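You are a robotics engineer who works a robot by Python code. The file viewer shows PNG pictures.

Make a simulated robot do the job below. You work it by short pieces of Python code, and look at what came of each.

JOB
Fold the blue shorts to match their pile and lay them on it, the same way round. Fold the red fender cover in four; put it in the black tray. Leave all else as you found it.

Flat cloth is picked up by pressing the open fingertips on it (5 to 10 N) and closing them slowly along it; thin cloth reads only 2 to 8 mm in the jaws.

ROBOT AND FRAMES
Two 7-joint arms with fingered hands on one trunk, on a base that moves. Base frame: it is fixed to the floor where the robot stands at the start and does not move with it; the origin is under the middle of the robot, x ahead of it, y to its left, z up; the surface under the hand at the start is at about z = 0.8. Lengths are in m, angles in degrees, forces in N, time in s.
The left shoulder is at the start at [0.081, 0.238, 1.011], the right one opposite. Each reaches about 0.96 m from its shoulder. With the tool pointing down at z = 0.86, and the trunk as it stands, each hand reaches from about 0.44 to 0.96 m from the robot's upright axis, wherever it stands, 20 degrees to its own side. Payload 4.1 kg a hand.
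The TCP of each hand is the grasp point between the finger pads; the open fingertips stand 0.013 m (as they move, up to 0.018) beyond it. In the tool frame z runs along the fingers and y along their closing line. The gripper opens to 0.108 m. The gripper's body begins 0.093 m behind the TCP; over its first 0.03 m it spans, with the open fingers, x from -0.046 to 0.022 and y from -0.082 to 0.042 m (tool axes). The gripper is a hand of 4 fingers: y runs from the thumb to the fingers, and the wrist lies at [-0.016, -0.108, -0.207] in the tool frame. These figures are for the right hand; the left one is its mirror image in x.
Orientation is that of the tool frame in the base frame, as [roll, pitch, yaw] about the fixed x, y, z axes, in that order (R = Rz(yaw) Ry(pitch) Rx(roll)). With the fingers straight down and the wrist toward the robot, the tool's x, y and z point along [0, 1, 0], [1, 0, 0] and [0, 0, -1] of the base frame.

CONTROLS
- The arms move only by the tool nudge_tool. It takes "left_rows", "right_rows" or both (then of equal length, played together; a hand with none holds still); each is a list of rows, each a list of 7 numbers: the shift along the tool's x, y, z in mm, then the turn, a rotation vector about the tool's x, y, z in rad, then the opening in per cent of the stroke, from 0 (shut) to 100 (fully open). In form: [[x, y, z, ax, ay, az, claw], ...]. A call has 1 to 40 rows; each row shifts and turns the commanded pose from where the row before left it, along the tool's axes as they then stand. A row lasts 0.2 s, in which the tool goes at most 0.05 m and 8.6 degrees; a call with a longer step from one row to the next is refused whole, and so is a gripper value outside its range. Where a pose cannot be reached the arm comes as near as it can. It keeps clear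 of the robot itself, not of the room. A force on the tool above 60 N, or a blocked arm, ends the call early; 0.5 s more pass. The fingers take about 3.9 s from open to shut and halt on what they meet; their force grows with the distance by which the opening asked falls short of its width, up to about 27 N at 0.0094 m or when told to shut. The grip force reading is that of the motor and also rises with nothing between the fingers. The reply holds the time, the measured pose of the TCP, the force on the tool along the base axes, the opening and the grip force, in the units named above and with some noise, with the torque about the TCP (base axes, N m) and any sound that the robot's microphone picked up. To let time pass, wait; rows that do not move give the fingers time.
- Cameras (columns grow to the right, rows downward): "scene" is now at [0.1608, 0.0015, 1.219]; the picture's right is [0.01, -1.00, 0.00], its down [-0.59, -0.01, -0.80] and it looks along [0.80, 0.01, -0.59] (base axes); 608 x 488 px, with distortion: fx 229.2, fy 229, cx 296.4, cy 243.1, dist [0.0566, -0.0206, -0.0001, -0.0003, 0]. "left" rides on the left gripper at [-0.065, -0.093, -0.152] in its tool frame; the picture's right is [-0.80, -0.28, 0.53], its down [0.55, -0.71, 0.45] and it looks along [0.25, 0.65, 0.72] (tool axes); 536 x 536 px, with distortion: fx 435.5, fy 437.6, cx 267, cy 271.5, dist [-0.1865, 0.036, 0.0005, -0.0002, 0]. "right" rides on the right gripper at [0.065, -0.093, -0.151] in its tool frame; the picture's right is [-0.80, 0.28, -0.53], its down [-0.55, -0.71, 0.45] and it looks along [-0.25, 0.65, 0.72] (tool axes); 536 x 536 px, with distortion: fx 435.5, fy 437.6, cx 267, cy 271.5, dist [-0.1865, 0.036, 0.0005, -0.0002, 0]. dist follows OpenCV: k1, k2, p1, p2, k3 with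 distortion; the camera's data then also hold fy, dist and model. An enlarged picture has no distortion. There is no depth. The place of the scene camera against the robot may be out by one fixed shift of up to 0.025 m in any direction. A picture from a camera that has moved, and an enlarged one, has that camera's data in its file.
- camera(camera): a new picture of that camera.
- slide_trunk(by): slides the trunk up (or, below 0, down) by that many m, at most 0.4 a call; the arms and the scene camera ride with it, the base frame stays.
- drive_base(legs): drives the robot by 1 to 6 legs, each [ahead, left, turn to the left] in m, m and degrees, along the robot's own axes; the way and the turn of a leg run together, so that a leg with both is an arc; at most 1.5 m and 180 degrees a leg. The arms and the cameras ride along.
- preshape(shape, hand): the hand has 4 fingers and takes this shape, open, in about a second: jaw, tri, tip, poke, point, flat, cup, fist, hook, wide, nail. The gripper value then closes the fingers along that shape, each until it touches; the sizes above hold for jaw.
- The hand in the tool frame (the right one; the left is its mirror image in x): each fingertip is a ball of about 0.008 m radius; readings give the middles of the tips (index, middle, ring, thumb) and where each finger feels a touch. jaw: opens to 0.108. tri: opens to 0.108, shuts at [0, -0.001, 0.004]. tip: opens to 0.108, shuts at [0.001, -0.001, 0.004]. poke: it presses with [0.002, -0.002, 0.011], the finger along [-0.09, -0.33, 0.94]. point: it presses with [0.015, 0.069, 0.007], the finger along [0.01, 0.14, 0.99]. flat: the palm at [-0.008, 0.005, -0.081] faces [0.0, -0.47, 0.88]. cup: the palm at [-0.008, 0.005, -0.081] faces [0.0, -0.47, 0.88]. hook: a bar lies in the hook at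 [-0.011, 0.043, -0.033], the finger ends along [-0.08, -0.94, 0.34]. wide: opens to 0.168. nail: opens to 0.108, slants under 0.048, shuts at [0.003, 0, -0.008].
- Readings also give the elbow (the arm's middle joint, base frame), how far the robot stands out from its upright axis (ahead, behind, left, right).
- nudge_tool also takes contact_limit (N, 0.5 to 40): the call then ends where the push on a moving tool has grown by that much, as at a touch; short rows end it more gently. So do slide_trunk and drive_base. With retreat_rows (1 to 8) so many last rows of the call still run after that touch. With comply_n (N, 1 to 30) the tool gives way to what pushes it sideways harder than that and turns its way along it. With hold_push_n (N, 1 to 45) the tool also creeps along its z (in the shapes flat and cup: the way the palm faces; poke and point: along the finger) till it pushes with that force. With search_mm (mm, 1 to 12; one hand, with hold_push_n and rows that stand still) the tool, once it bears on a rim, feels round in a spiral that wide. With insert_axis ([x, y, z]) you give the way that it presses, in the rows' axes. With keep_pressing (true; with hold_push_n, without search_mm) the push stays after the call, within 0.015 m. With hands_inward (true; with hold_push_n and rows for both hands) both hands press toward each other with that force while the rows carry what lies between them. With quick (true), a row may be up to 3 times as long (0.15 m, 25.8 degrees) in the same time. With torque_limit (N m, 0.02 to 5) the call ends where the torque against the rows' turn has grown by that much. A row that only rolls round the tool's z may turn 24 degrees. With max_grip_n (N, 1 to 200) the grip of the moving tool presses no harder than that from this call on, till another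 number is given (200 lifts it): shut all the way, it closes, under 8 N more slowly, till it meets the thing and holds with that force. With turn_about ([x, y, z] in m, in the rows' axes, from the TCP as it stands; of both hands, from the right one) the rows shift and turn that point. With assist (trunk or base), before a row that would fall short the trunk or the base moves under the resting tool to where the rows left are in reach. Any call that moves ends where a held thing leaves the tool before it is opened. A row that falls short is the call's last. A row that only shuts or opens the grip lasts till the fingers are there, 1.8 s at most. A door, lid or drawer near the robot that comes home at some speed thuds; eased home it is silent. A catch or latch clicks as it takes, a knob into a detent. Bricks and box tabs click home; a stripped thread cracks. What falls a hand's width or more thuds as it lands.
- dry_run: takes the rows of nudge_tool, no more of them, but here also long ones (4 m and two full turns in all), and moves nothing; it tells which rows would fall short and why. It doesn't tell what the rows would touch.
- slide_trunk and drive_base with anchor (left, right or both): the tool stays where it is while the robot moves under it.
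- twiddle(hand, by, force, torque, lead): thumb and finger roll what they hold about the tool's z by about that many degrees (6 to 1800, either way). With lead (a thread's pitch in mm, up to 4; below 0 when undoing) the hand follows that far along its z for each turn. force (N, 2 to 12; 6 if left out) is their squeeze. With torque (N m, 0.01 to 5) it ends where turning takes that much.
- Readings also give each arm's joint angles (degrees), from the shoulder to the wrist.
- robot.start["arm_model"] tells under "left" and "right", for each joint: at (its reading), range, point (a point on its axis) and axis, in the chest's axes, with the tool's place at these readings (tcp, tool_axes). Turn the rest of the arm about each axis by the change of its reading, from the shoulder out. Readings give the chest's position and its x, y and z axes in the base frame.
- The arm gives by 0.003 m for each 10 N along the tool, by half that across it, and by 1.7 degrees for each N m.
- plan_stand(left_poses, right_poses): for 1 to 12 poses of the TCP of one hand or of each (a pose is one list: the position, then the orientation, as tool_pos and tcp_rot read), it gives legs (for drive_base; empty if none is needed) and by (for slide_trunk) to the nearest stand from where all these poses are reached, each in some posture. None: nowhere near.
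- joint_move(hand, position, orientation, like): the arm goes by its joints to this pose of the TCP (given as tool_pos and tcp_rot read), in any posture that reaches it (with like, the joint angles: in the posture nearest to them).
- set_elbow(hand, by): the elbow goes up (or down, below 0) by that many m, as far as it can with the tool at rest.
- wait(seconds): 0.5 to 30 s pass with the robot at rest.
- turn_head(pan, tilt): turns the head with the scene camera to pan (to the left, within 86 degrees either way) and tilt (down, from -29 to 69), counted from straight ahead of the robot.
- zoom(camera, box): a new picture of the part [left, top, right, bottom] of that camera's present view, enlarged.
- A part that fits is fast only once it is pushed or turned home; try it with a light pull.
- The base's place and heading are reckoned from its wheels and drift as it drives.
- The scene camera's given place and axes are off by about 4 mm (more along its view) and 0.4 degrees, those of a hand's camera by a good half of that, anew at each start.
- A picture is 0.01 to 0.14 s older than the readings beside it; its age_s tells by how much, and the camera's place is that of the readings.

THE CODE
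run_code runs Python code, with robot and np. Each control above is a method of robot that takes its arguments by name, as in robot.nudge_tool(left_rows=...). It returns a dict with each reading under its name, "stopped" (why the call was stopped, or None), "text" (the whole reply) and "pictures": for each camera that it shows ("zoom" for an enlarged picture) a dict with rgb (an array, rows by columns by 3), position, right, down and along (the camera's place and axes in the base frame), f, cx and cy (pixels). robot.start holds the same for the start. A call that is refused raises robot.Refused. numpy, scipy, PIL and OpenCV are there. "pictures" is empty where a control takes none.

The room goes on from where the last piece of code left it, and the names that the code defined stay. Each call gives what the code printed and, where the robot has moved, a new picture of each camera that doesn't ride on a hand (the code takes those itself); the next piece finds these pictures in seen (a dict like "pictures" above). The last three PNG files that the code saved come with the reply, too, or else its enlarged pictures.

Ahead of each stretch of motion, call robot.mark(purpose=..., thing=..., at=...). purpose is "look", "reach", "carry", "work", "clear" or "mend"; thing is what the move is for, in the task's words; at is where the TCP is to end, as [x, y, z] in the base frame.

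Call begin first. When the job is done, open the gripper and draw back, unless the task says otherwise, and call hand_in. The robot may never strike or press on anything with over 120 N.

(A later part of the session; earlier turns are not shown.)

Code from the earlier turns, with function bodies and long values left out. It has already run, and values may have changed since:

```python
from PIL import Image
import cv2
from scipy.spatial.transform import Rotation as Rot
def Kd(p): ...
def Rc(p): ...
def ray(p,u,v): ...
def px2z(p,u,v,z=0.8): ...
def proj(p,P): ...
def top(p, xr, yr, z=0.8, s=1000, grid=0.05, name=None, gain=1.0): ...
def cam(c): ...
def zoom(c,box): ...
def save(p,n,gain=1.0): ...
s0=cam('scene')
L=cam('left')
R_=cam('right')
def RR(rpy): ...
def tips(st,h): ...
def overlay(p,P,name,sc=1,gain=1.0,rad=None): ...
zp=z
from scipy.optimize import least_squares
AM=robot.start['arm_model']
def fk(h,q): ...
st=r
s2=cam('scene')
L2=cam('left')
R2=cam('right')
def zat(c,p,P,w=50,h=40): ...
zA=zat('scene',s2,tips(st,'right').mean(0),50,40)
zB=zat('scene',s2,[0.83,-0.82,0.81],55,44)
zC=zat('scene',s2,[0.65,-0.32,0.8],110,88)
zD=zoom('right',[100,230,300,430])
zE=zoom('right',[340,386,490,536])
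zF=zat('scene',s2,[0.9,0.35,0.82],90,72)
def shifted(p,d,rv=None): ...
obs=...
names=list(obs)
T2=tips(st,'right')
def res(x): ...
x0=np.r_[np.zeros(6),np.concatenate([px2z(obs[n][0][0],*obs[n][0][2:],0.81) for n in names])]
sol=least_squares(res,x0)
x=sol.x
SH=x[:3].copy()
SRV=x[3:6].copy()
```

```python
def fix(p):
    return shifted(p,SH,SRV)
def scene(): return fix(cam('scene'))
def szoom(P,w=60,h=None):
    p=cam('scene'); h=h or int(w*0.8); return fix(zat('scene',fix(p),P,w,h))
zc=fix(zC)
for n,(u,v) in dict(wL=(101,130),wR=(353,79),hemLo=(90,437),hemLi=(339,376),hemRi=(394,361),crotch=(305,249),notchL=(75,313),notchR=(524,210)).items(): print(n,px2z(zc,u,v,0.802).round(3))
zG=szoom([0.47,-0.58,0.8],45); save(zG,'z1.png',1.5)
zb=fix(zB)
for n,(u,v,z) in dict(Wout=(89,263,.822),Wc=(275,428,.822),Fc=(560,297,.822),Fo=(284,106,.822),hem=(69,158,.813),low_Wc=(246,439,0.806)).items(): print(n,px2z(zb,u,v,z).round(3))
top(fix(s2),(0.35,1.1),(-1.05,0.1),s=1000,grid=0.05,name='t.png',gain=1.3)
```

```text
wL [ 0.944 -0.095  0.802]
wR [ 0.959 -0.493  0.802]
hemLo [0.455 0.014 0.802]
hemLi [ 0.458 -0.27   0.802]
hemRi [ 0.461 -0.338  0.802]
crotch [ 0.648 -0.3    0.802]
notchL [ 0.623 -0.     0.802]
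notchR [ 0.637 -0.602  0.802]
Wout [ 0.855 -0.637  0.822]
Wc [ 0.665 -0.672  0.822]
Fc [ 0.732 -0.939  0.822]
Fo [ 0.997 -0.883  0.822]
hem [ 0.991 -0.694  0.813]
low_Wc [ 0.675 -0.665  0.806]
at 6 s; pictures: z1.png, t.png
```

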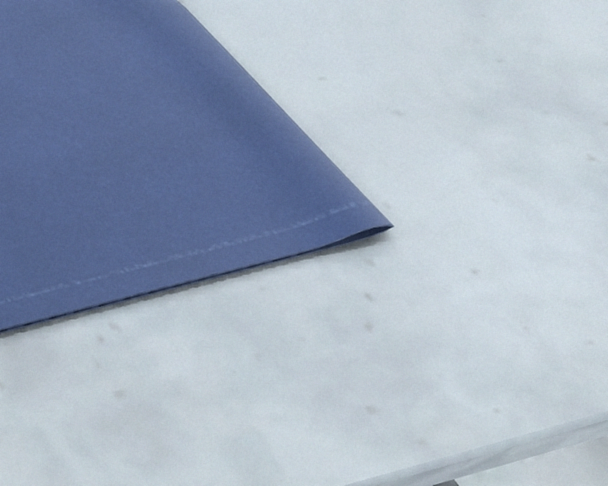

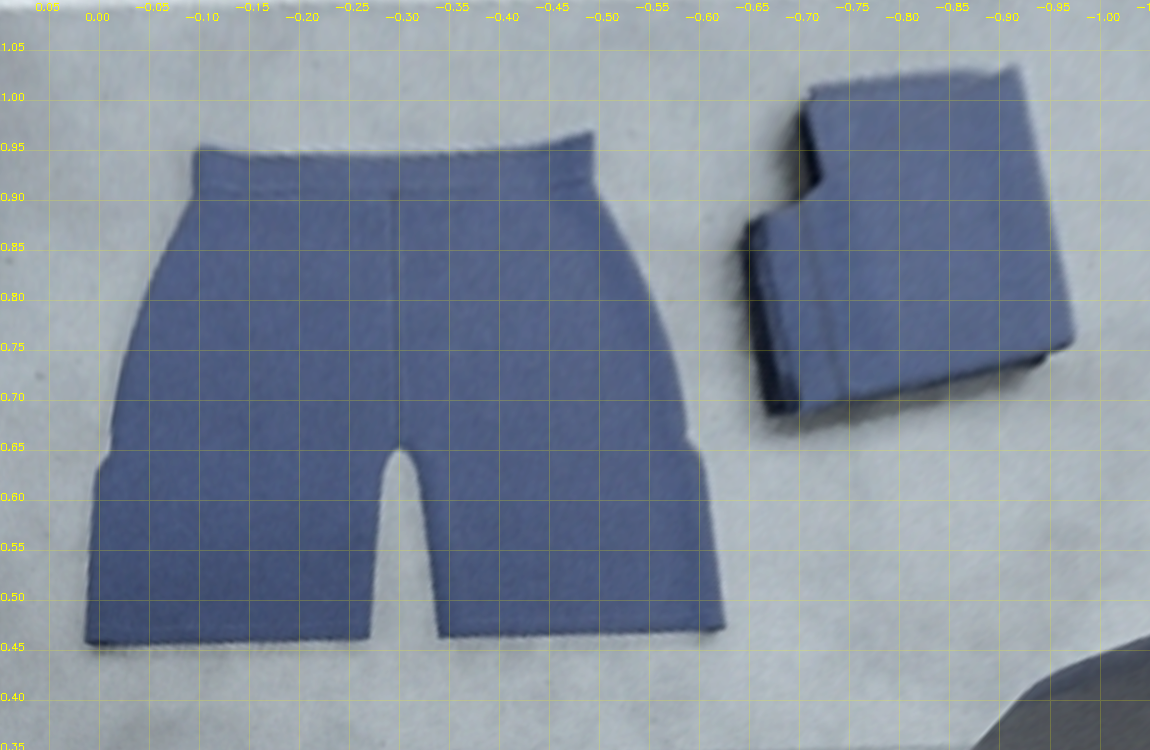

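```python
print(px2z(zG,393,227,0.805))
def Rtool(yaw,tilt=0,tilt_axis=None):
    # yaw: direction of tool y in the base frame (0 = ahead); tilt about a base axis
    R=Rot.from_euler('xyz',[180,0,90+yaw],degrees=True).as_matrix()
    if tilt: R=Rot.from_rotvec(np.radians(tilt)*np.array(tilt_axis,float)).as_matrix()@R
    return R
# fast FK
def _prep(h):
    m=AM[h]; A=np.array(m['axis']); A/=np.linalg.norm(A,axis=1)[:,None]
    Ks=[np.array([[0,-a[2],a[1]],[a[2],0,-a[0]],[-a[1],a[0],0]]) for a in A]
    return dict(A=A,K=Ks,K2=[k@k for k in Ks],p=np.array(m['point']),at=np.radians(m['at']),tcp=np.array(m['tcp']),ta=np.array(m['tool_axes']).T,lim=np.radians(m['range']))
KM={h:_prep(h) for h in AM}
I3=np.eye(3)
def fk2(h,q):
    m=KM[h]; R=I3; t=np.zeros(3); pts=np.zeros((7,3)); ax=np.zeros((7,3))
    for i in range(7):
        p=m['p'][i]; pts[i]=R@p+t; ax[i]=R@m['A'][i]; d=q[i]-m['at'][i]
        Ri=I3+np.sin(d)*m['K'][i]+(1-np.cos(d))*m['K2'][i]
        t=R@(p-Ri@p)+t; R=R@Ri
    return R@m['tcp']+t,R@m['ta'],pts,ax
def ik(h,P,R,q0,it=40):
    m=KM[h]; q=q0.copy(); lo,hi=m['lim'].T; mid=(lo+hi)/2; hw=(hi-lo)/2
    for k in range(it):
        p,Rr,pts,ax=fk2(h,q)
        e=np.r_[P-p,0.3*cv2.Rodrigues(R@Rr.T)[0].ravel()]
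        J=np.vstack([np.cross(ax,p-pts).T,0.3*ax.T])
        Ji=J.T@np.linalg.inv(J@J.T+1e-4*np.eye(6))
        u=(q-mid)/hw
        dq=Ji@e+(np.eye(7)-Ji@J)@(-0.25*u**5/hw)*(k<it-4)
        n=np.abs(dq).max()
        q=np.clip(q+dq*min(1,0.3/max(n,1e-9)),lo+0.02,hi-0.02)
    p,Rr,pts,ax=fk2(h,q)
    return q,np.linalg.norm(P-p)+0.3*np.linalg.norm(cv2.Rodrigues(R@Rr.T)[0]),pts,np.abs((q-mid)/hw).max()
def segd(a,b,c,d):
    s=np.linspace(0,1,9)[:,None]; A=a+(b-a)*s; B=c+(d-c)*s
    return np.linalg.norm(A[:,None]-B[None],axis=2).min()
def caps(h,pts,P,R):
    sx=1 if h=='right' else -1
    return [(pts[1],pts[3],0.065),(pts[3],pts[5],0.055),(pts[5],P+R@[-0.012*sx,-0.02,-0.1],0.05),(P+R@[0,0,-0.1],P,0.035),(P+R@[0.065*sx,-0.093,-0.152],P+R@[0.065*sx,-0.1,-0.18],0.03)]
def evalpath(stand,cz,paths,q0=None,verbose=False):
    x,y,hd=stand; Rz=Rot.from_euler('z',hd,degrees=True).as_matrix(); c=np.array([x,y,cz])
    q={h:np.radians(st[h+'_joint angles']) if q0 is None else q0[h].copy() for h in paths}
    worst=dict(err=0,lim=0,aa=9,body=9)
    n=len(next(iter(paths.values())))
    for i in range(n):
        C={}
        for h in paths:
            P,R=paths[h][i]; P=Rz.T@(np.array(P)-c); R=Rz.T@R
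            q[h],e,pts,l=ik(h,P,R,q[h],40 if i==0 else 20); C[h]=caps(h,pts,P,R)
            worst['err']=max(worst['err'],e); worst['lim']=max(worst['lim'],l)
            b=min(segd(a_,b_,np.array([0,0,0.05]),np.array([0,0,-0.6]))-r_-0.15 for a_,b_,r_ in C[h][1:]); worst['body']=min(worst['body'],b)
            if verbose: print(i,h,np.degrees(q[h]).round(0),'e%.3f'%e,'elbow',(Rz@pts[3]+c).round(2),'body %.2f'%b)
        if len(C)==2:
            a=min(segd(a1,b1,a2,b2)-r1-r2 for a1,b1,r1 in C['left'] for a2,b2,r2 in C['right']); worst['aa']=min(worst['aa'],a)
            if verbose: print('  aa %.3f'%a)
    evalpath.q=q
    return worst
def fold1path(yl,yr,tilt0=0,tilt1=0,n=5):
    pl=[];pr=[]
    for s in np.linspace(0,1,n):
        tl=tilt0+(tilt1-tilt0)*s
        pl.append((np.array([0.93,-0.475,0.815])*(1-s)+np.array([0.922,-0.11,0.82])*s+[0,0,0.12*np.sin(np.pi*s)],Rtool(yl,tl,[-1,0,0])))
        pr.append((np.array([0.487,-0.605,0.815])*(1-s)+np.array([0.475,0.0,0.82])*s+[0,0,0.16*np.sin(np.pi*s)],Rtool(yr,tl,[-1,0,0])))
    return dict(left=pl,right=pr)
import time; t0=time.time(); out=[]
for y in(-0.15,-0.25,-0.35):
  for hd in(0,-15,-30,-45):
    for yl,yr in((0,0),(-45,45),(-45,0),(-90,90)):
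        w=evalpath((0.09,y,hd),1.227,fold1path(yl,yr,0,20)); print(y,hd,yl,yr,{k:round(v,3) for k,v in w.items()})
print(time.time()-t0)
```

```text
[ 0.46653169 -0.62137467  0.805     ]
-0.15 0 0 0 {'err': np.float64(1.489), 'lim': np.float64(0.993), 'aa': np.float64(0.019), 'body': np.float64(0.032)}
-0.15 0 -45 45 {'err': np.float64(0.387), 'lim': np.float64(0.993), 'aa': np.float64(0.015), 'body': np.float64(0.092)}
-0.15 0 -45 0 {'err': np.float64(0.252), 'lim': np.float64(0.984), 'aa': np.float64(-0.012), 'body': np.float64(0.078)}
-0.15 0 -90 90 {'err': np.float64(0.633), 'lim': np.float64(0.993), 'aa': np.float64(0.007), 'body': np.float64(0.147)}
-0.15 -15 0 0 {'err': np.float64(0.123), 'lim': np.float64(0.987), 'aa': np.float64(0.058), 'body': np.float64(0.078)}
-0.15 -15 -45 45 {'err': np.float64(0.372), 'lim': np.float64(0.993), 'aa': np.float64(0.065), 'body': np.float64(0.092)}
-0.15 -15 -45 0 {'err': np.float64(0.143), 'lim': np.float64(0.987), 'aa': np.float64(0.044), 'body': np.float64(0.078)}
-0.15 -15 -90 90 {'err': np.float64(0.641), 'lim': np.float64(0.993), 'aa': np.float64(0.013), 'body': np.float64(0.147)}
-0.15 -30 0 0 {'err': np.float64(0.18), 'lim': np.float64(0.987), 'aa': np.float64(0.057), 'body': np.float64(0.078)}
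-0.15 -30 -45 45 {'err': np.float64(2.151), 'lim': np.float64(0.993), 'aa': np.float64(-0.036), 'body': np.float64(-0.103)}
-0.15 -30 -45 0 {'err': np.float64(2.151), 'lim': np.float64(0.993), 'aa': np.float64(-0.09), 'body': np.float64(-0.103)}
-0.15 -30 -90 90 {'err': np.float64(2.005), 'lim': np.float64(0.993), 'aa': np.float64(0.024), 'body': np.float64(0.031)}
-0.15 -45 0 0 {'err': np.float64(0.333), 'lim': np.float64(0.987), 'aa': np.float64(0.007), 'body': np.float64(0.077)}
-0.15 -45 -45 45 {'err': np.float64(0.433), 'lim': np.float64(0.993), 'aa': np.float64(0.062), 'body': np.float64(0.092)}
-0.15 -45 -45 0 {'err': np.float64(0.333), 'lim': np.float64(0.987), 'aa': np.float64(0.012), 'body': np.float64(0.077)}
-0.15 -45 -90 90 {'err': np.float64(0.746), 'lim': np.float64(0.993), 'aa': np.float64(0.06), 'body': np.float64(0.147)}
-0.25 0 0 0 {'err': np.float64(0.135), 'lim': np.float64(0.987), 'aa': np.float64(0.017), 'body': np.float64(0.08)}
-0.25 0 -45 45 {'err': np.float64(1.878), 'lim': np.float64(0.993), 'aa': np.float64(0.012), 'body': np.float64(0.031)}
-0.25 0 -45 0 {'err': np.float64(1.878), 'lim': np.float64(0.993), 'aa': np.float64(-0.022), 'body': np.float64(0.031)}
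-0.25 0 -90 90 {'err': np.float64(0.54), 'lim': np.float64(0.993), 'aa': np.float64(-0.034), 'body': np.float64(0.147)}
-0.25 -15 0 0 {'err': np.float64(0.223), 'lim': np.float64(0.987), 'aa': np.float64(0.03), 'body': np.float64(0.08)}
-0.25 -15 -45 45 {'err': np.float64(0.225), 'lim': np.float64(0.993), 'aa': np.float64(0.014), 'body': np.float64(0.101)}
-0.25 -15 -45 0 {'err': np.float64(0.223), 'lim': np.float64(0.987), 'aa': np.float64(0.015), 'body': np.float64(0.08)}
-0.25 -15 -90 90 {'err': np.float64(0.548), 'lim': np.float64(0.993), 'aa': np.float64(-0.008), 'body': np.float64(0.147)}
-0.25 -30 0 0 {'err': np.float64(0.384), 'lim': np.float64(0.987), 'aa': np.float64(-0.023), 'body': np.float64(0.08)}
-0.25 -30 -45 45 {'err': np.float64(0.259), 'lim': np.float64(0.993), 'aa': np.float64(0.031), 'body': np.float64(0.101)}
-0.25 -30 -45 0 {'err': np.float64(0.384), 'lim': np.float64(0.987), 'aa': np.float64(-0.019), 'body': np.float64(0.08)}
-0.25 -30 -90 90 {'err': np.float64(2.062), 'lim': np.float64(0.993), 'aa': np.float64(0.038), 'body': np.float64(0.031)}
-0.25 -45 0 0 {'err': np.float64(0.483), 'lim': np.float64(0.987), 'aa': np.float64(-0.048), 'body': np.float64(0.072)}
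-0.25 -45 -45 45 {'err': np.float64(0.382), 'lim': np.float64(0.993), 'aa': np.float64(0.008), 'body': np.float64(0.101)}
-0.25 -45 -45 0 {'err': np.float64(0.483), 'lim': np.float64(0.987), 'aa': np.float64(-0.058), 'body': np.float64(0.072)}
-0.25 -45 -90 90 {'err': np.float64(0.66), 'lim': np.float64(0.993), 'aa': np.float64(0.036), 'body': np.float64(0.147)}
-0.35 0 0 0 {'err': np.float64(0.266), 'lim': np.float64(0.987), 'aa': np.float64(-0.006), 'body': np.float64(0.086)}
-0.35 0 -45 45 {'err': np.float64(0.075), 'lim': np.float64(0.987), 'aa': np.float64(-0.052), 'body': np.float64(0.102)}
-0.35 0 -45 0 {'err': np.float64(0.266), 'lim': np.float64(0.987), 'aa': np.float64(-0.084), 'body': np.float64(0.086)}
-0.35 0 -90 90 {'err': np.float64(0.447), 'lim': np.float64(0.993), 'aa': np.float64(-0.044), 'body': np.float64(0.147)}
-0.35 -15 0 0 {'err': np.float64(0.439), 'lim': np.float64(0.987), 'aa': np.float64(-0.056), 'body': np.float64(0.086)}
-0.35 -15 -45 45 {'err': np.float64(0.275), 'lim': np.float64(0.987), 'aa': np.float64(-0.01), 'body': np.float64(0.102)}
-0.35 -15 -45 0 {'err': np.float64(0.439), 'lim': np.float64(0.987), 'aa': np.float64(-0.056), 'body': np.float64(0.086)}
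-0.35 -15 -90 90 {'err': np.float64(0.461), 'lim': np.float64(0.993), 'aa': np.float64(-0.023), 'body': np.float64(0.147)}
-0.35 -30 0 0 {'err': np.float64(0.553), 'lim': np.float64(0.987), 'aa': np.float64(-0.044), 'body': np.float64(0.086)}
-0.35 -30 -45 45 {'err': np.float64(0.436), 'lim': np.float64(0.987), 'aa': np.float64(-0.017), 'body': np.float64(0.102)}
-0.35 -30 -45 0 {'err': np.float64(0.553), 'lim': np.float64(0.987), 'aa': np.float64(-0.058), 'body': np.float64(0.086)}
-0.35 -30 -90 90 {'err': np.float64(0.59), 'lim': np.float64(0.993), 'aa': np.float64(-0.006), 'body': np.float64(0.147)}
-0.35 -45 0 0 {'err': np.float64(0.577), 'lim': np.float64(0.99), 'aa': np.float64(-0.099), 'body': np.float64(0.031)}
-0.35 -45 -45 45 {'err': np.float64(0.519), 'lim': np.float64(0.993), 'aa': np.float64(-0.094), 'body': np.float64(0.06)}
-0.35 -45 -45 0 {'err': np.float64(0.577), 'lim': np.float64(0.99), 'aa': np.float64(-0.078), 'body': np.float64(0.031)}
-0.35 -45 -90 90 {'err': np.float64(0.71), 'lim': np.float64(0.993), 'aa': np.float64(-0.022), 'body': np.float64(0.147)}
2.0816619396209717
at 6 s; pictures: none, as the robot has not moved
```

```python
np.set_printoptions(suppress=True,linewidth=150)
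q0={'left':np.radians(st['left_joint angles']),'right':np.radians(st['right_joint angles'])}
def single(stand,h,P,R,cz=1.227,seeds=None):
    x,y,hd=stand; Rz=Rot.from_euler('z',hd,degrees=True).as_matrix(); c=np.array([x,y,cz])
    o=[]
    for s in seeds or ([50,50,-20,80,80,-60,50],[50,50,-20,80,-100,60,-130],[50,50,-20,80,80,-60,-50],[50,50,-20,80,-100,60,130]):
        q,e,pts,l=ik(h,Rz.T@(np.array(P)-c),Rz.T@R,np.radians(s),80)
        k=(tuple(np.degrees(q).round(-0).astype(int).tolist()),round(e,3))
        if not any(np.abs(np.array(k[0])-np.array(a[0])).max()<15 for a in o): o.append(k)
    return sorted(o,key=lambda a:a[1])[:2]
for stand in [(0.09,-0.33,-30)]:
  for yaw in(-135,-90,-45,0,45,90):
    print(yaw,'L',single(stand,'left',[0.93,-0.475,0.815],Rtool(yaw)))
  for yaw in(-135,-90,-45,0,45,90):
    print(yaw,'R',single(stand,'right',[0.487,-0.605,0.815],Rtool(yaw)))
for stand in [(0.09,0.05,-30)]:
  for yaw in(-135,-90,-45,0,45,90):
    print(yaw,'L',single(stand,'left',[0.922,-0.11,0.82],Rtool(yaw)))
  for yaw in(-135,-90,-45,0,45,90):
    print(yaw,'R',single(stand,'right',[0.475,0,0.82],Rtool(yaw)))
```

```text
-135 L [((69, 25, -40, 17, 91, -91, -107), np.float64(0.08)), ((80, 10, -53, 3, -77, 99, 24), np.float64(0.601))]
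-90 L [((61, 30, -34, 32, 85, -66, -63), np.float64(0.0)), ((66, 25, -50, 3, -66, 67, 84), np.float64(0.095))]
-45 L [((48, 39, -47, 68, 49, -50, 19), np.float64(0.0)), ((47, 34, -22, 47, -127, 53, 166), np.float64(0.0))]
0 L [((51, 35, -56, 67, 26, -69, 77), np.float64(0.0)), ((73, 41, -90, 51, -120, 50, -107), np.float64(0.0))]
45 L [((61, 21, -58, 42, 29, -88, 109), np.float64(0.0)), ((76, 23, -90, 21, -115, 73, -82), np.float64(0.0))]
90 L [((77, 16, -102, 26, 89, -94, 145), np.float64(0.058)), ((68, 16, -9, 20, -163, 105, -59), np.float64(0.243))]
-135 R [((90, 15, -112, 78, -80, 89, 2), np.float64(0.0)), ((20, -22, -12, 80, -62, -114, 111), np.float64(0.188))]
-90 R [((94, 15, -114, 95, -104, 84, -18), np.float64(0.0)), ((10, -18, -36, 96, -50, -114, 81), np.float64(0.0))]
-45 R [((31, 22, -69, 120, 0, -109, 91), np.float64(0.0)), ((89, 25, -108, 112, -135, 80, -46), np.float64(0.0))]
0 R [((32, 37, -68, 126, 13, -77, 56), np.float64(0.0)), ((61, 44, -80, 118, -148, 63, -113), np.float64(0.0))]
45 R [((35, 41, -59, 123, 51, -61, 1), np.float64(0.0)), ((95, 38, -124, 104, -128, 5, -138), np.float64(0.0))]
90 R [((49, 39, -62, 109, 90, -68, -52), np.float64(0.0)), ((52, 39, -67, 86, -79, 66, 104), np.float64(0.0))]
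-135 L [((70, 24, -40, 18, 91, -90, -106), np.float64(0.075)), ((80, 9, -55, 3, -75, 99, 26), np.float64(0.587))]
-90 L [((59, 30, -36, 38, 85, -65, -58), np.float64(0.0)), ((66, 25, -42, 3, -75, 66, 86), np.float64(0.078))]
-45 L [((49, 39, -48, 69, 48, -50, 22), np.float64(0.0)), ((46, 32, -19, 49, -131, 55, 167), np.float64(0.0))]
0 L [((52, 34, -57, 68, 26, -70, 78), np.float64(0.0)), ((74, 40, -91, 51, -120, 52, -105), np.float64(0.0))]
45 L [((62, 19, -59, 42, 30, -89, 110), np.float64(0.0)), ((76, 22, -90, 21, -115, 75, -82), np.float64(0.0))]
90 L [((78, 16, -102, 27, 89, -95, 147), np.float64(0.059)), ((69, 15, -9, 20, -163, 106, -58), np.float64(0.243))]
-135 R [((93, -12, -107, 64, -70, 93, 13), np.float64(0.0)), ((30, -22, -57, 80, 6, -114, 171), np.float64(0.3))]
-90 R [((99, -14, -107, 77, -90, 90, -10), np.float64(0.0)), ((73, -8, -94, 102, 69, -114, 171), np.float64(0.118))]
-45 R [((10, -15, -72, 100, -35, -113, 76), np.float64(0.0)), ((100, -9, -106, 96, -116, 85, -32), np.float64(0.0))]
0 R [((39, 9, -87, 119, 3, -96, 75), np.float64(0.0)), ((89, 5, -101, 111, -143, 75, -70), np.float64(0.0))]
45 R [((44, 18, -82, 122, 26, -69, 33), np.float64(0.0)), ((80, 19, -96, 108, -136, 43, -129), np.float64(0.0))]
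90 R [((54, 18, -76, 114, 69, -62, -22), np.float64(0.0)), ((55, 17, -72, 91, -97, 61, 134), np.float64(0.0))]
at 6 s; pictures: none, as the robot has not moved
```

```python
def fold1path(yl,yr,tilt1=40,n=7):
    pl=[];pr=[]
    for s in np.linspace(0,1,n):
        tl=tilt1*s; a=np.pi*s; w=(1-np.cos(a))/2
        pl.append((np.array([0.925,-0.465,0.815])*(1-w)+np.array([0.92,-0.15,0.83])*w+[0,0,0.135*np.sin(a)],Rtool(yl,tl,[-1,0,0])))
        pr.append((np.array([0.487,-0.593,0.815])*(1-w)+np.array([0.478,-0.04,0.83])*w+[0,0,0.25*np.sin(a)],Rtool(yr,tl,[-1,0,0])))
    return dict(left=pl,right=pr)
qs={'left':np.radians([60,30,-34,50,70,-60,-20]),'right':np.radians([49,39,-62,109,90,-68,-52])}
out=[]
for cz in(1.15,1.227,1.3):
 for y in(-0.05,-0.1,-0.15,-0.2,-0.25,-0.3):
  for hd in(-10,-20,-30,-40,-50):
    for yl,yr in((-60,90),(-75,90),(-60,70)):
        w=evalpath((0.1,y,hd),cz,fold1path(yl,yr),qs); out.append((round(w['err'],3),cz,y,hd,yl,yr,round(w['lim'],2),round(w['aa'],3),round(w['body'],3)))
out.sort(key=lambda a:(a[0],-a[7]))
for o in out[:30]: print([float(v) for v in o])
```

```text
[0.0, 1.15, -0.05, -40.0, -60.0, 90.0, 0.89, 0.039, 0.135]
[0.0, 1.15, -0.05, -40.0, -60.0, 70.0, 0.88, 0.024, 0.105]
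[0.0, 1.15, -0.1, -40.0, -60.0, 90.0, 0.97, 0.006, 0.135]
[0.0, 1.15, -0.05, -50.0, -60.0, 70.0, 0.97, -0.005, 0.105]
[0.0, 1.15, -0.15, -30.0, -60.0, 90.0, 0.95, -0.006, 0.139]
[0.0, 1.15, -0.1, -40.0, -75.0, 90.0, 0.97, -0.01, 0.135]
[0.0, 1.15, -0.1, -40.0, -60.0, 70.0, 0.96, -0.017, 0.11]
[0.0, 1.15, -0.2, -20.0, -60.0, 90.0, 0.93, -0.022, 0.136]
[0.0, 1.15, -0.15, -30.0, -60.0, 70.0, 0.95, -0.026, 0.107]
[0.0, 1.15, -0.2, -20.0, -60.0, 70.0, 0.93, -0.04, 0.109]
[0.005, 1.15, -0.15, -30.0, -75.0, 90.0, 0.95, -0.02, 0.139]
[0.011, 1.15, -0.05, -50.0, -60.0, 90.0, 0.99, 0.018, 0.13]
[0.011, 1.15, -0.05, -50.0, -75.0, 90.0, 0.99, 0.005, 0.13]
[0.014, 1.227, -0.15, -30.0, -60.0, 70.0, 0.99, -0.012, 0.108]
[0.015, 1.15, -0.3, -10.0, -60.0, 90.0, 0.99, -0.091, 0.145]
[0.02, 1.15, -0.1, -30.0, -60.0, 90.0, 0.87, 0.03, 0.135]
[0.02, 1.15, -0.1, -30.0, -60.0, 70.0, 0.86, 0.013, 0.11]
[0.022, 1.227, -0.15, -30.0, -60.0, 90.0, 0.99, 0.001, 0.139]
[0.029, 1.15, -0.2, -20.0, -75.0, 90.0, 0.93, -0.045, 0.136]
[0.029, 1.15, -0.3, -10.0, -75.0, 90.0, 0.99, -0.109, 0.145]
[0.035, 1.227, -0.1, -40.0, -60.0, 70.0, 0.99, 0.006, 0.11]
[0.035, 1.227, -0.2, -20.0, -60.0, 90.0, 0.98, -0.045, 0.136]
[0.035, 1.227, -0.2, -20.0, -60.0, 70.0, 0.98, -0.049, 0.109]
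[0.039, 1.15, -0.25, -20.0, -60.0, 70.0, 0.99, -0.058, 0.119]
[0.044, 1.15, -0.15, -20.0, -60.0, 90.0, 0.84, 0.012, 0.139]
[0.044, 1.15, -0.15, -20.0, -60.0, 70.0, 0.91, -0.007, 0.107]
[0.047, 1.15, -0.25, -20.0, -60.0, 90.0, 0.99, -0.063, 0.141]
[0.047, 1.15, -0.25, -20.0, -75.0, 90.0, 0.99, -0.069, 0.141]
[0.047, 1.15, -0.3, -10.0, -60.0, 70.0, 0.99, -0.107, 0.113]
[0.053, 1.227, -0.1, -40.0, -60.0, 90.0, 0.99, 0.031, 0.135]
at 6 s; pictures: none, as the robot has not moved
```

```python
def stages(yl,yr):
    A=dict(left=[([0.925,-0.465,0.815],Rtool(yl)),([0.924,-0.445,0.87],Rtool(yl,8,[-1,0,0])),([0.923,-0.405,0.905],Rtool(yl,15,[-1,0,0]))],
           right=[([0.487,-0.593,0.815],Rtool(yr)),([0.485,-0.545,0.95],Rtool(yr,8,[-1,0,0])),([0.483,-0.42,1.05],Rtool(yr,15,[-1,0,0]))])
    B=dict(left=[([0.923,-0.205,0.905],Rtool(yl,15,[-1,0,0])),([0.922,-0.17,0.87],Rtool(yl,30,[-1,0,0])),([0.92,-0.15,0.83],Rtool(yl,45,[-1,0,0])),([0.92,-0.08,0.86],Rtool(yl,45,[-1,0,0]))],
           right=[([0.483,-0.22,1.05],Rtool(yr,15,[-1,0,0])),([0.48,-0.09,0.95],Rtool(yr,30,[-1,0,0])),([0.478,-0.04,0.83],Rtool(yr,45,[-1,0,0])),([0.478,0.03,0.86],Rtool(yr,45,[-1,0,0]))])
    return A,B
for cz in(1.17,1.227):
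 for y in(-0.18,-0.22,-0.26,-0.3):
  for hd in(-25,-35,-45):
    for yl,yr in((-60,90),(-75,90)):
        A,B=stages(yl,yr)
        w=evalpath((0.09,y,hd),cz,A,qs); w2=evalpath((0.09,y+0.2,hd),cz,B,evalpath.q)
        print(cz,y,hd,yl,[round(float(v),3) for v in w.values()],[round(float(v),3) for v in w2.values()])
```

```text
1.17 -0.18 -25 -60 [0.002, 0.755, 0.27, 0.258] [0.0, 0.761, 0.044, 0.144]
1.17 -0.18 -25 -75 [1.855, 0.993, -0.07, 0.034] [1.888, 0.993, -0.058, 0.031]
1.17 -0.18 -35 -60 [0.0, 0.684, 0.27, 0.258] [0.0, 0.873, 0.028, 0.144]
1.17 -0.18 -35 -75 [0.0, 0.684, 0.266, 0.258] [0.0, 0.873, 0.009, 0.144]
1.17 -0.18 -45 -60 [0.0, 0.691, 0.253, 0.258] [0.0, 0.979, 0.009, 0.14]
1.17 -0.18 -45 -75 [0.0, 0.691, 0.249, 0.258] [0.0, 0.979, -0.007, 0.14]
1.17 -0.22 -25 -60 [0.0, 0.763, 0.26, 0.233] [0.0, 0.827, 0.017, 0.145]
1.17 -0.22 -25 -75 [0.005, 0.763, 0.256, 0.233] [0.0, 0.827, -0.003, 0.145]
1.17 -0.22 -35 -60 [0.0, 0.671, 0.248, 0.233] [0.0, 0.939, 0.005, 0.145]
1.17 -0.22 -35 -75 [0.0, 0.671, 0.242, 0.233] [0.0, 0.939, -0.013, 0.145]
1.17 -0.22 -45 -60 [0.0, 0.681, 0.225, 0.233] [0.073, 0.987, -0.014, 0.136]
1.17 -0.22 -45 -75 [0.0, 0.681, 0.22, 0.233] [0.073, 0.987, -0.028, 0.136]
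1.17 -0.26 -25 -60 [0.0, 0.761, 0.238, 0.21] [0.0, 0.895, -0.006, 0.146]
1.17 -0.26 -25 -75 [0.0, 0.761, 0.228, 0.21] [0.0, 0.895, -0.03, 0.146]
1.17 -0.26 -35 -60 [0.0, 0.659, 0.221, 0.21] [0.027, 0.987, -0.023, 0.144]
1.17 -0.26 -35 -75 [0.0, 0.659, 0.216, 0.21] [0.027, 0.987, -0.035, 0.144]
1.17 -0.26 -45 -60 [0.0, 0.671, 0.195, 0.21] [0.15, 0.987, -0.046, 0.13]
1.17 -0.26 -45 -75 [0.0, 0.671, 0.191, 0.21] [0.15, 0.987, -0.057, 0.13]
1.17 -0.3 -25 -60 [0.0, 0.766, 0.213, 0.19] [0.0, 0.966, -0.035, 0.145]
1.17 -0.3 -25 -75 [0.0, 0.766, 0.205, 0.19] [0.0, 0.966, -0.053, 0.145]
1.17 -0.3 -35 -60 [0.0, 0.647, 0.193, 0.19] [0.116, 0.987, -0.047, 0.14]
1.17 -0.3 -35 -75 [0.0, 0.647, 0.188, 0.19] [0.116, 0.987, -0.057, 0.14]
1.17 -0.3 -45 -60 [0.0, 0.661, 0.165, 0.19] [0.222, 0.987, -0.065, 0.116]
1.17 -0.3 -45 -75 [0.0, 0.661, 0.162, 0.19] [0.222, 0.987, -0.068, 0.116]
1.227 -0.18 -25 -60 [1.798, 0.993, -0.059, 0.032] [2.068, 0.993, -0.045, 0.033]
1.227 -0.18 -25 -75 [0.053, 0.808, 0.257, 0.259] [0.007, 0.793, -0.024, 0.143]
1.227 -0.18 -35 -60 [0.0, 0.659, 0.268, 0.259] [0.0, 0.907, 0.014, 0.143]
1.227 -0.18 -35 -75 [0.0, 0.659, 0.261, 0.259] [0.0, 0.907, -0.009, 0.143]
1.227 -0.18 -45 -60 [0.0, 0.672, 0.254, 0.259] [0.042, 0.987, 0.026, 0.143]
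1.227 -0.18 -45 -75 [0.0, 0.672, 0.248, 0.259] [0.042, 0.987, 0.007, 0.143]
1.227 -0.22 -25 -60 [0.0, 0.789, 0.256, 0.233] [0.0, 0.861, -0.003, 0.145]
1.227 -0.22 -25 -75 [1.898, 0.993, -0.048, 0.035] [1.898, 0.993, -0.032, 0.031]
1.227 -0.22 -35 -60 [0.0, 0.668, 0.246, 0.233] [0.0, 0.976, -0.011, 0.145]
1.227 -0.22 -35 -75 [0.0, 0.668, 0.238, 0.233] [0.0, 0.976, -0.034, 0.145]
1.227 -0.22 -45 -60 [0.0, 0.653, 0.227, 0.233] [0.127, 0.987, 0.002, 0.145]
1.227 -0.22 -45 -75 [0.0, 0.653, 0.222, 0.233] [0.127, 0.987, -0.008, 0.145]
1.227 -0.26 -25 -60 [0.0, 0.786, 0.232, 0.21] [0.0, 0.931, -0.027, 0.147]
1.227 -0.26 -25 -75 [0.004, 0.786, 0.228, 0.21] [0.0, 0.931, -0.052, 0.147]
1.227 -0.26 -35 -60 [0.0, 0.666, 0.22, 0.21] [0.079, 0.987, -0.013, 0.147]
1.227 -0.26 -35 -75 [0.0, 0.666, 0.213, 0.21] [0.079, 0.987, -0.019, 0.147]
1.227 -0.26 -45 -60 [0.0, 0.64, 0.198, 0.21] [0.206, 0.987, -0.026, 0.147]
1.227 -0.26 -45 -75 [0.0, 0.64, 0.193, 0.21] [0.206, 0.987, -0.03, 0.147]
1.227 -0.3 -25 -60 [0.0, 0.772, 0.208, 0.19] [0.024, 0.987, -0.038, 0.145]
1.227 -0.3 -25 -75 [0.0, 0.772, 0.198, 0.19] [0.024, 0.987, -0.07, 0.145]
1.227 -0.3 -35 -60 [0.0, 0.655, 0.194, 0.19] [0.169, 0.987, -0.037, 0.145]
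1.227 -0.3 -35 -75 [0.0, 0.655, 0.186, 0.19] [0.169, 0.987, -0.034, 0.145]
1.227 -0.3 -45 -60 [0.0, 0.63, 0.17, 0.19] [0.281, 0.987, -0.047, 0.145]
1.227 -0.3 -45 -75 [0.0, 0.63, 0.164, 0.19] [0.281, 0.987, -0.04, 0.145]
at 6 s; pictures: none, as the robot has not moved
```

```python
A,B=stages(-60,90)
w=evalpath((0.09,-0.19,-35),1.227,A,qs,True); qa=evalpath.q
for stand in [(0.09,0.01,-35),(0.09,0.08,-35),(0.09,0.12,-35),(0.05,0.08,-35),(0.05,0.0,-20),(0.05,0.08,-25)]:
    print(stand); w2=evalpath(stand,1.227,{h:B[h][1:] for h in B},qa,True)
```

```text
0 left [ 55.  28. -40.  49.  57. -50.  -6.] e0.000 elbow [ 0.62 -0.14  1.06] body 0.33
0 right [ 55.  41. -63.  93. 103. -73. -73.] e0.000 elbow [ 0.17 -0.76  1.09] body 0.37
  aa 0.302
1 left [ 50.  36. -35.  65.  60. -51.  -2.] e0.000 elbow [ 0.63 -0.08  1.06] body 0.35
1 right [ 69.  46. -64. 111. 103. -75. -51.] e0.000 elbow [ 0.19 -0.77  1.18] body 0.34
  aa 0.290
2 left [ 44.  43. -30.  76.  65. -50.  -2.] e0.000 elbow [ 0.63 -0.02  1.05] body 0.36
2 right [ 85.  37. -66. 120. 104. -74. -26.] e0.000 elbow [ 0.27 -0.73  1.26] body 0.25
  aa 0.263
(0.09, 0.01, -35)
0 left [ 33.  43. -20.  75.  82. -39. -20.] e0.000 elbow [0.6  0.22 1.01] body 0.35
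0 right [ 95.  13. -86. 116.  88. -69.  -4.] e0.000 elbow [ 0.38 -0.39  1.27] body 0.16
  aa 0.145
1 left [ 29.  35.  -4.  63. 104. -43. -51.] e0.000 elbow [0.57 0.21 0.97] body 0.32
1 right [  91.   -8. -100.   99.   80.  -74.    2.] e0.000 elbow [ 0.41 -0.27  1.19] body 0.14
  aa 0.042
2 left [ 23.  40.   2.  71. 104. -48. -47.] e0.000 elbow [0.56 0.26 0.97] body 0.33
2 right [ 96. -17. -94.  92.  85. -76.   2.] e0.000 elbow [ 0.41 -0.21  1.21] body 0.15
  aa 0.007
(0.09, 0.08, -35)
0 left [ 40.  37. -24.  69.  77. -37. -17.] e0.000 elbow [0.61 0.23 1.02] body 0.34
0 right [ 92.  22. -86. 119.  87. -70. -10.] e0.000 elbow [ 0.35 -0.38  1.26] body 0.19
  aa 0.178
1 left [ 35.  30.  -8.  58. 102. -39. -51.] e0.000 elbow [0.58 0.23 0.98] body 0.31
1 right [  89.    1. -101.  105.   76.  -74.   -0.] e0.000 elbow [ 0.4  -0.27  1.2 ] body 0.15
  aa 0.078
2 left [ 28.  36.  -4.  69. 100. -42. -44.] e0.000 elbow [0.57 0.29 0.97] body 0.32
2 right [ 94.  -7. -96. 101.  82. -76.   2.] e0.000 elbow [ 0.41 -0.21  1.21] body 0.14
  aa 0.049
(0.09, 0.12, -35)
0 left [ 44.  33. -26.  63.  75. -35. -17.] e0.000 elbow [0.61 0.24 1.02] body 0.33
0 right [ 90.  27. -86. 120.  88. -71. -15.] e0.000 elbow [ 0.32 -0.37  1.26] body 0.21
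  aa 0.191
1 left [ 39.  27.  -9.  52. 101. -38. -53.] e0.000 elbow [0.59 0.23 0.99] body 0.31
1 right [  87.    7. -101.  108.   74.  -74.   -3.] e0.000 elbow [ 0.38 -0.26  1.19] body 0.16
  aa 0.092
2 left [ 31.  34.  -7.  67.  99. -40. -43.] e0.000 elbow [0.58 0.3  0.98] body 0.32
2 right [ 92.  -1. -97. 105.  80. -76.   1.] e0.000 elbow [ 0.4  -0.21  1.21] body 0.15
  aa 0.071
(0.05, 0.08, -35)
0 left [ 47.  34. -21.  53.  86. -40. -31.] e0.000 elbow [0.59 0.19 1.04] body 0.34
0 right [ 92.  19. -85. 111.  90. -71. -16.] e0.000 elbow [ 0.32 -0.36  1.26] body 0.22
  aa 0.146
1 left [ 47.  28.   2.  33. 104. -49. -67.] e0.000 elbow [0.58 0.17 1.03] body 0.33
1 right [  89.   -1. -100.   97.   79.  -73.   -7.] e0.000 elbow [ 0.36 -0.25  1.19] body 0.19
  aa 0.032
2 left [ 36.  34.   2.  53. 101. -50. -54.] e0.000 elbow [0.56 0.24 1.  ] body 0.33
2 right [ 93.  -9. -95.  92.  84. -76.  -5.] e0.000 elbow [ 0.37 -0.2   1.21] body 0.18
  aa 0.023
(0.05, 0.0, -20)
0 left [ 65.  18. -13.  21.  90. -50. -58.] e0.003 elbow [0.56 0.1  1.11] body 0.32
0 right [ 90.  26. -86. 119.  86. -70.   1.] e0.000 elbow [ 0.41 -0.4   1.26] body 0.20
  aa 0.068
1 left [ 64.  17.  14.   8.  93. -58. -82.] e0.041 elbow [0.57 0.12 1.11] body 0.32
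1 right [ 87.   4. -99. 101.  79. -74.   6.] e0.000 elbow [ 0.43 -0.28  1.19] body 0.18
  aa 0.001
2 left [ 54.  21.  12.  30.  89. -63. -67.] e0.011 elbow [0.55 0.17 1.05] body 0.32
2 right [ 92.  -4. -95.  94.  85. -76.   7.] e0.000 elbow [ 0.44 -0.21  1.21] body 0.19
  aa -0.047
(0.05, 0.08, -25)
0 left [ 68.  17. -15.  15.  93. -45. -59.] e0.009 elbow [0.57 0.12 1.13] body 0.32
0 right [ 88.  31. -86. 120.  87. -71.  -9.] e0.000 elbow [ 0.35 -0.38  1.26] body 0.22
  aa 0.091
1 left [ 60.  16.  12.  16.  93. -52. -76.] e0.041 elbow [0.56 0.15 1.08] body 0.31
1 right [  86.   10. -100.  105.   76.  -74.    0.] e0.000 elbow [ 0.4  -0.27  1.19] body 0.19
  aa 0.023
2 left [ 57.  22.  12.  22.  91. -58. -71.] e0.000 elbow [0.57 0.2  1.07] body 0.33
2 right [ 91.   2. -96. 101.  82. -76.   3.] e0.000 elbow [ 0.41 -0.21  1.21] body 0.18
  aa -0.010
at 6 s; pictures: none, as the robot has not moved
```

```python
from scipy.interpolate import PchipInterpolator
from scipy.spatial.transform import RotationSpline, Slerp
def pose(h,s=None):
    s=s or st; return np.array(s[h+'_tool_pos'],float),RR(s[h+'_tcp_rot'])
CL={'left':100.,'right':100.}
def mkrows(paths,vmax=0.04,wmax=7.0,n=None,ease=True):
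    # paths: hand -> list of (P,R,claw) waypoints (same count for both), from the present pose
    hs=list(paths); K=len(paths[hs[0]]); W={}
    for h in hs:
        P0,R0=pose(h); W[h]=[(P0,R0,CL[h])]+[(np.array(P,float),R,c) for P,R,c in paths[h]]
    seg=[max(max(np.linalg.norm(W[h][i+1][0]-W[h][i][0])/vmax,np.degrees(Rot.from_matrix(W[h][i][1].T@W[h][i+1][1]).magnitude())/wmax,1e-2) for h in hs) for i in range(K)]
    T=np.r_[0,np.cumsum(seg)]
    N=n or int(np.ceil(T[-1]*(1.2 if ease else 1)))+(1 if ease else 0)
    while True:
        u=np.linspace(0,1,N+1)
        if ease and N>3:
            a=min(0.3,2.5/N); v=np.minimum(1,np.minimum((u[:-1]+.5/N)/a,(1-u[:-1]-.5/N)/a)); u=np.r_[0,np.cumsum(v)]/v.sum()
        t=np.clip(u*T[-1],0,T[-1]); out={}; ok=True
        for h in hs:
            Ps=np.array([w[0] for w in W[h]]); Rs=Rot.from_matrix([w[1] for w in W[h]])
            P=PchipInterpolator(T,Ps)(t); Rm=Slerp(T,Rs)(t).as_matrix(); c=np.interp(t,T,[w[2] for w in W[h]])
            rows=[]
            for i in range(N):
                d=Rm[i].T@(P[i+1]-P[i]); rv=Rot.from_matrix(Rm[i].T@Rm[i+1]).as_rotvec()
                if np.linalg.norm(d)>0.0495 or np.degrees(np.linalg.norm(rv))>8.5: ok=False
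                rows.append([*(d*1000).round(3).tolist(),*rv.round(5).tolist(),float(np.clip(round(c[i+1],1),0,100))])
            out[h+'_rows']=rows
        if ok: return out
        N+=1
def brief(r):
    print('t',r['t'],'stopped',r['stopped'],'base',r['robot x, y, heading'],'chest z',r['chest position'][2])
    for h in('left','right'):
        print(' ',h,r[h+'_tool_pos'],r[h+'_tcp_rot'],'F',r[h+'_force'],'w',r[h+'_grip_width'],'g',r[h+'_gripper_force'],'q',r[h+'_joint angles'],'elb',r[h+'_elbow'])
    known=set(robot.start.keys())
    ex=[l for l in r['text'].split('\n') if l.split(':')[0] not in known]
    if ex: print('  extra:',ex)
def nudge(rows,**kw):
    global st
    r=robot.nudge_tool(**rows,**kw); st=r
    for h in('left','right'):
        if h+'_rows' in rows: CL[h]=rows[h+'_rows'][-1][6]
    brief(r); return r
def go(paths,vmax=0.04,wmax=7.0,n=None,ease=True,**kw):
    rows=mkrows(paths,vmax,wmax,n,ease); print('rows',len(next(iter(rows.values()))))
    return nudge(rows,**kw)
def dry(paths,vmax=0.04,wmax=7.0):
    r=robot.dry_run(**mkrows(paths,vmax,wmax)); print(r['text'])
def leg_to(x,y,hd):
    x0,y0,h0=st['robot x, y, heading']; th=np.radians(hd-h0)
    d=Rot.from_euler('z',-h0,degrees=True).apply([x-x0,y-y0,0])[:2]
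    if abs(th)>1e-3:
        V=np.array([[np.sin(th),-(1-np.cos(th))],[1-np.cos(th),np.sin(th)]])/th; d=np.linalg.solve(V,d)
    return [float(d[0]),float(d[1]),float(hd-h0)]
def drive(legs,**kw):
    global st
    st=robot.drive_base(legs=legs,**kw); brief(st); return st
robot.mark(purpose='reach',thing='blue shorts',at=[0.487,-0.593,0.815])
lg=leg_to(0.075,-0.18,-35); print(lg)
drive([lg])
s3=scene(); top(s3,(0.3,1.1),(-1.05,0.15),s=1000,grid=0.05,name='t.png',gain=1.3);
```

```text
[0.12753757343651465, -0.1552170837829035, -35.0]
t 8.3 stopped None base [0.0731, -0.1811, -34.8] chest z 1.2274
  left [0.7485, -0.156, 1.1574] [-179.8, 0.1, 55.2] F [0.4, -0.9, 1.1] w 0.1078 g 0.0 q [29.3, 72.5, 2.4, 131.0, 69.9, -98.5, 46.0] elb [0.588, 0.18, 1.157]
  right [0.5282, -0.6788, 1.2346] [-179.9, 0.1, 55.1] F [-0.6, -0.5, 0.5] w 0.1078 g 0.1 q [91.9, 58.1, -55.5, 91.3, -106.3, 89.5, -128.6] elb [0.145, -0.774, 1.344]
at 8 s; pictures: scene, t.png
```

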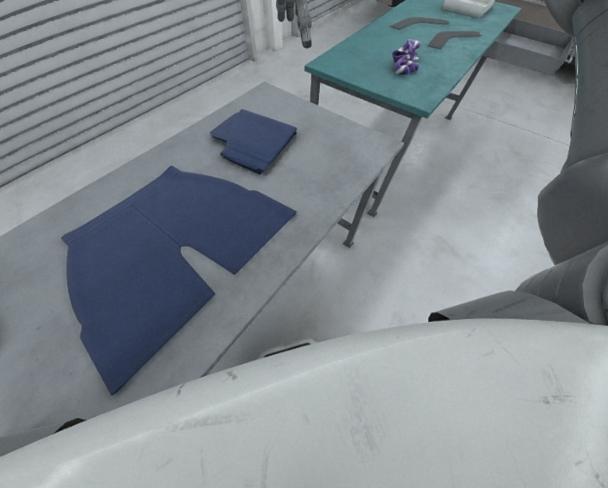

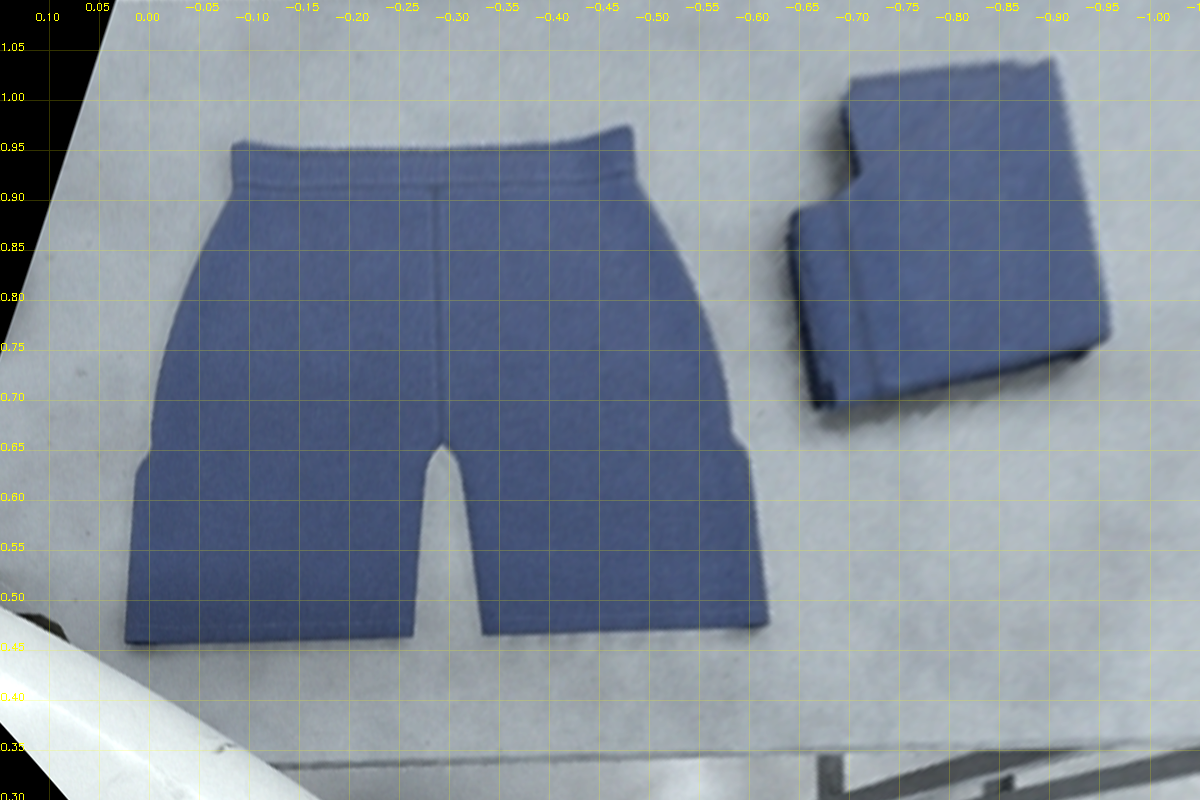

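```python
def fix(p):
    Rz=Rot.from_euler('z',st['robot x, y, heading'][2],degrees=True)
    return shifted(p,Rz.apply(SH),SRV)
z=szoom(tips(st,'right').mean(0),50); overlay(z,tips(st,'right'),'z1.png',rad=0.008)
L3=cam('left'); R3=cam('right')
a=top(L3,(0.4,1.1),(-0.7,0.1),s=800,gain=1.3); b=top(R3,(0.4,1.1),(-1.05,-0.25),s=800,gain=1.3)
Image.fromarray(np.hstack([a,b])).save('t2.png')
s3=scene(); top(s3,(0.3,1.1),(-1.05,0.15),s=1000,grid=0.05,name='t.png',gain=1.3);
```

```text
at 8 s; pictures: z1.png, t2.png, t.png
```

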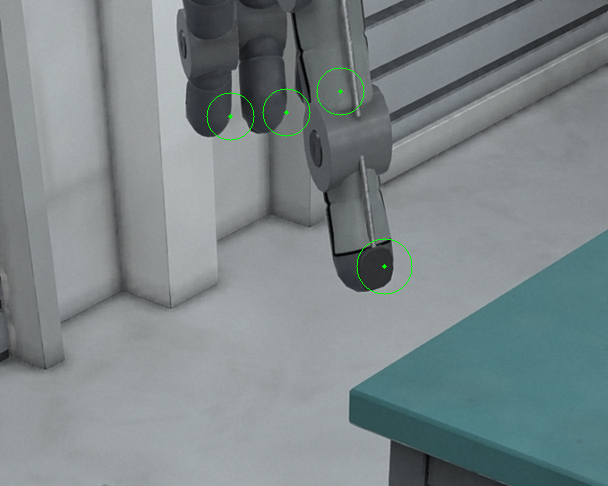

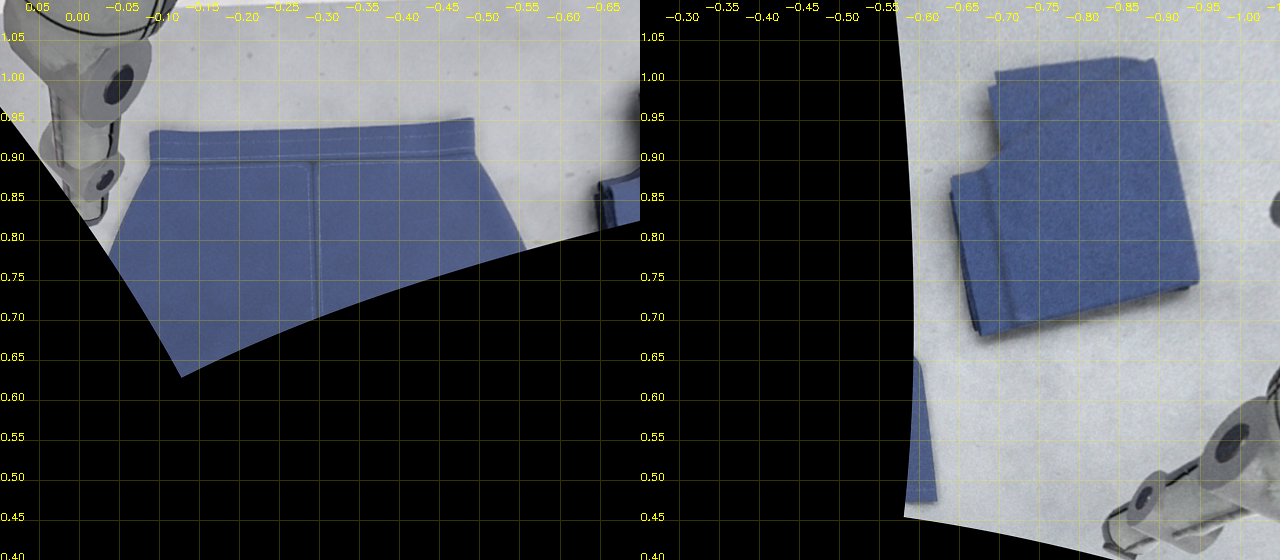

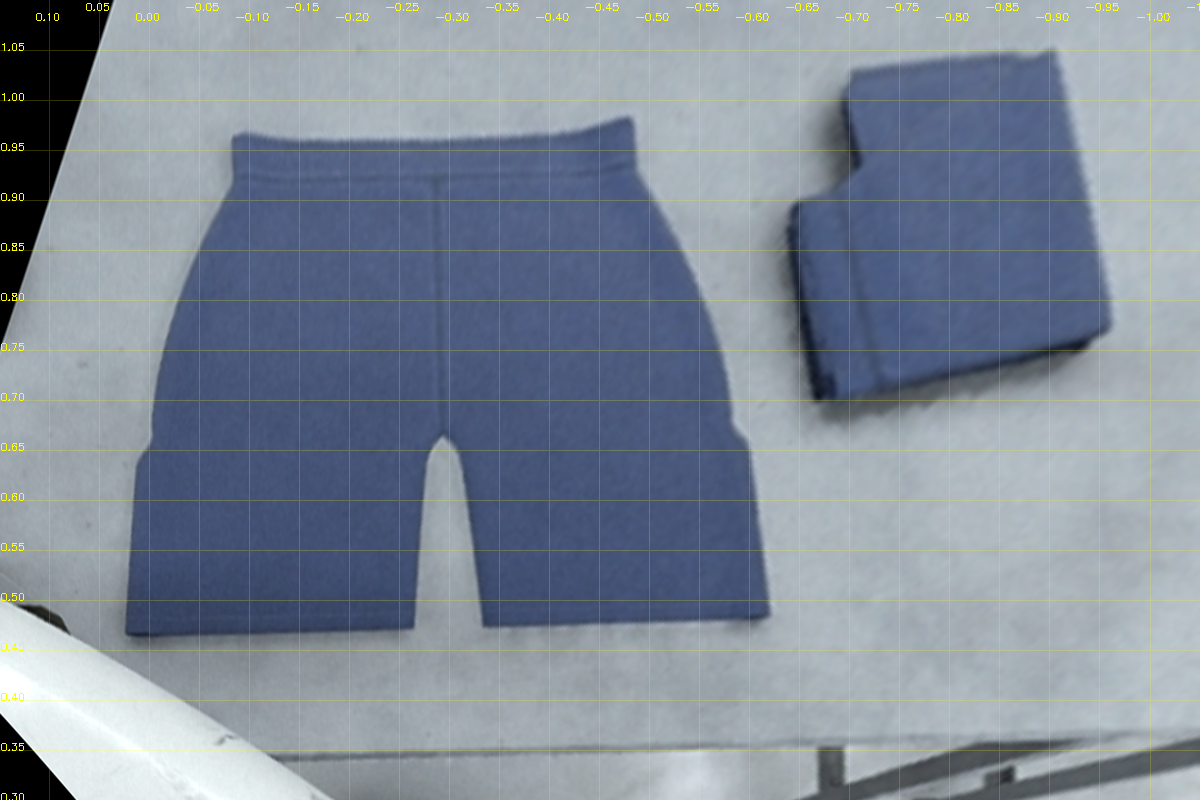

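```python
def fix(p): return shifted(p,SH,SRV)
zT=dict(z); Rz=Rot.from_euler('z',st['robot x, y, heading'][2],degrees=True)
zT=shifted(z,-Rz.apply(SH),-SRV); T3=tips(st,'right')
raw=cam('scene')
zH=zat('scene',raw,[0.93,-0.3,0.8],70,56); save(zH,'z1.png',1.6)
zI=zat('scene',raw,[0.65,-0.72,0.8],75,60); save(zI,'z2.png',1.6)
zJ=zat('left',L3,[0.93,-0.3,0.8],150,150); zK=zat('right',R3,[0.7,-0.75,0.8],230,230)
Image.fromarray(np.hstack([zJ['rgb'],zK['rgb']])).save('z3.png')
```

```text
at 8 s; pictures: z1.png, z2.png, z3.png
```

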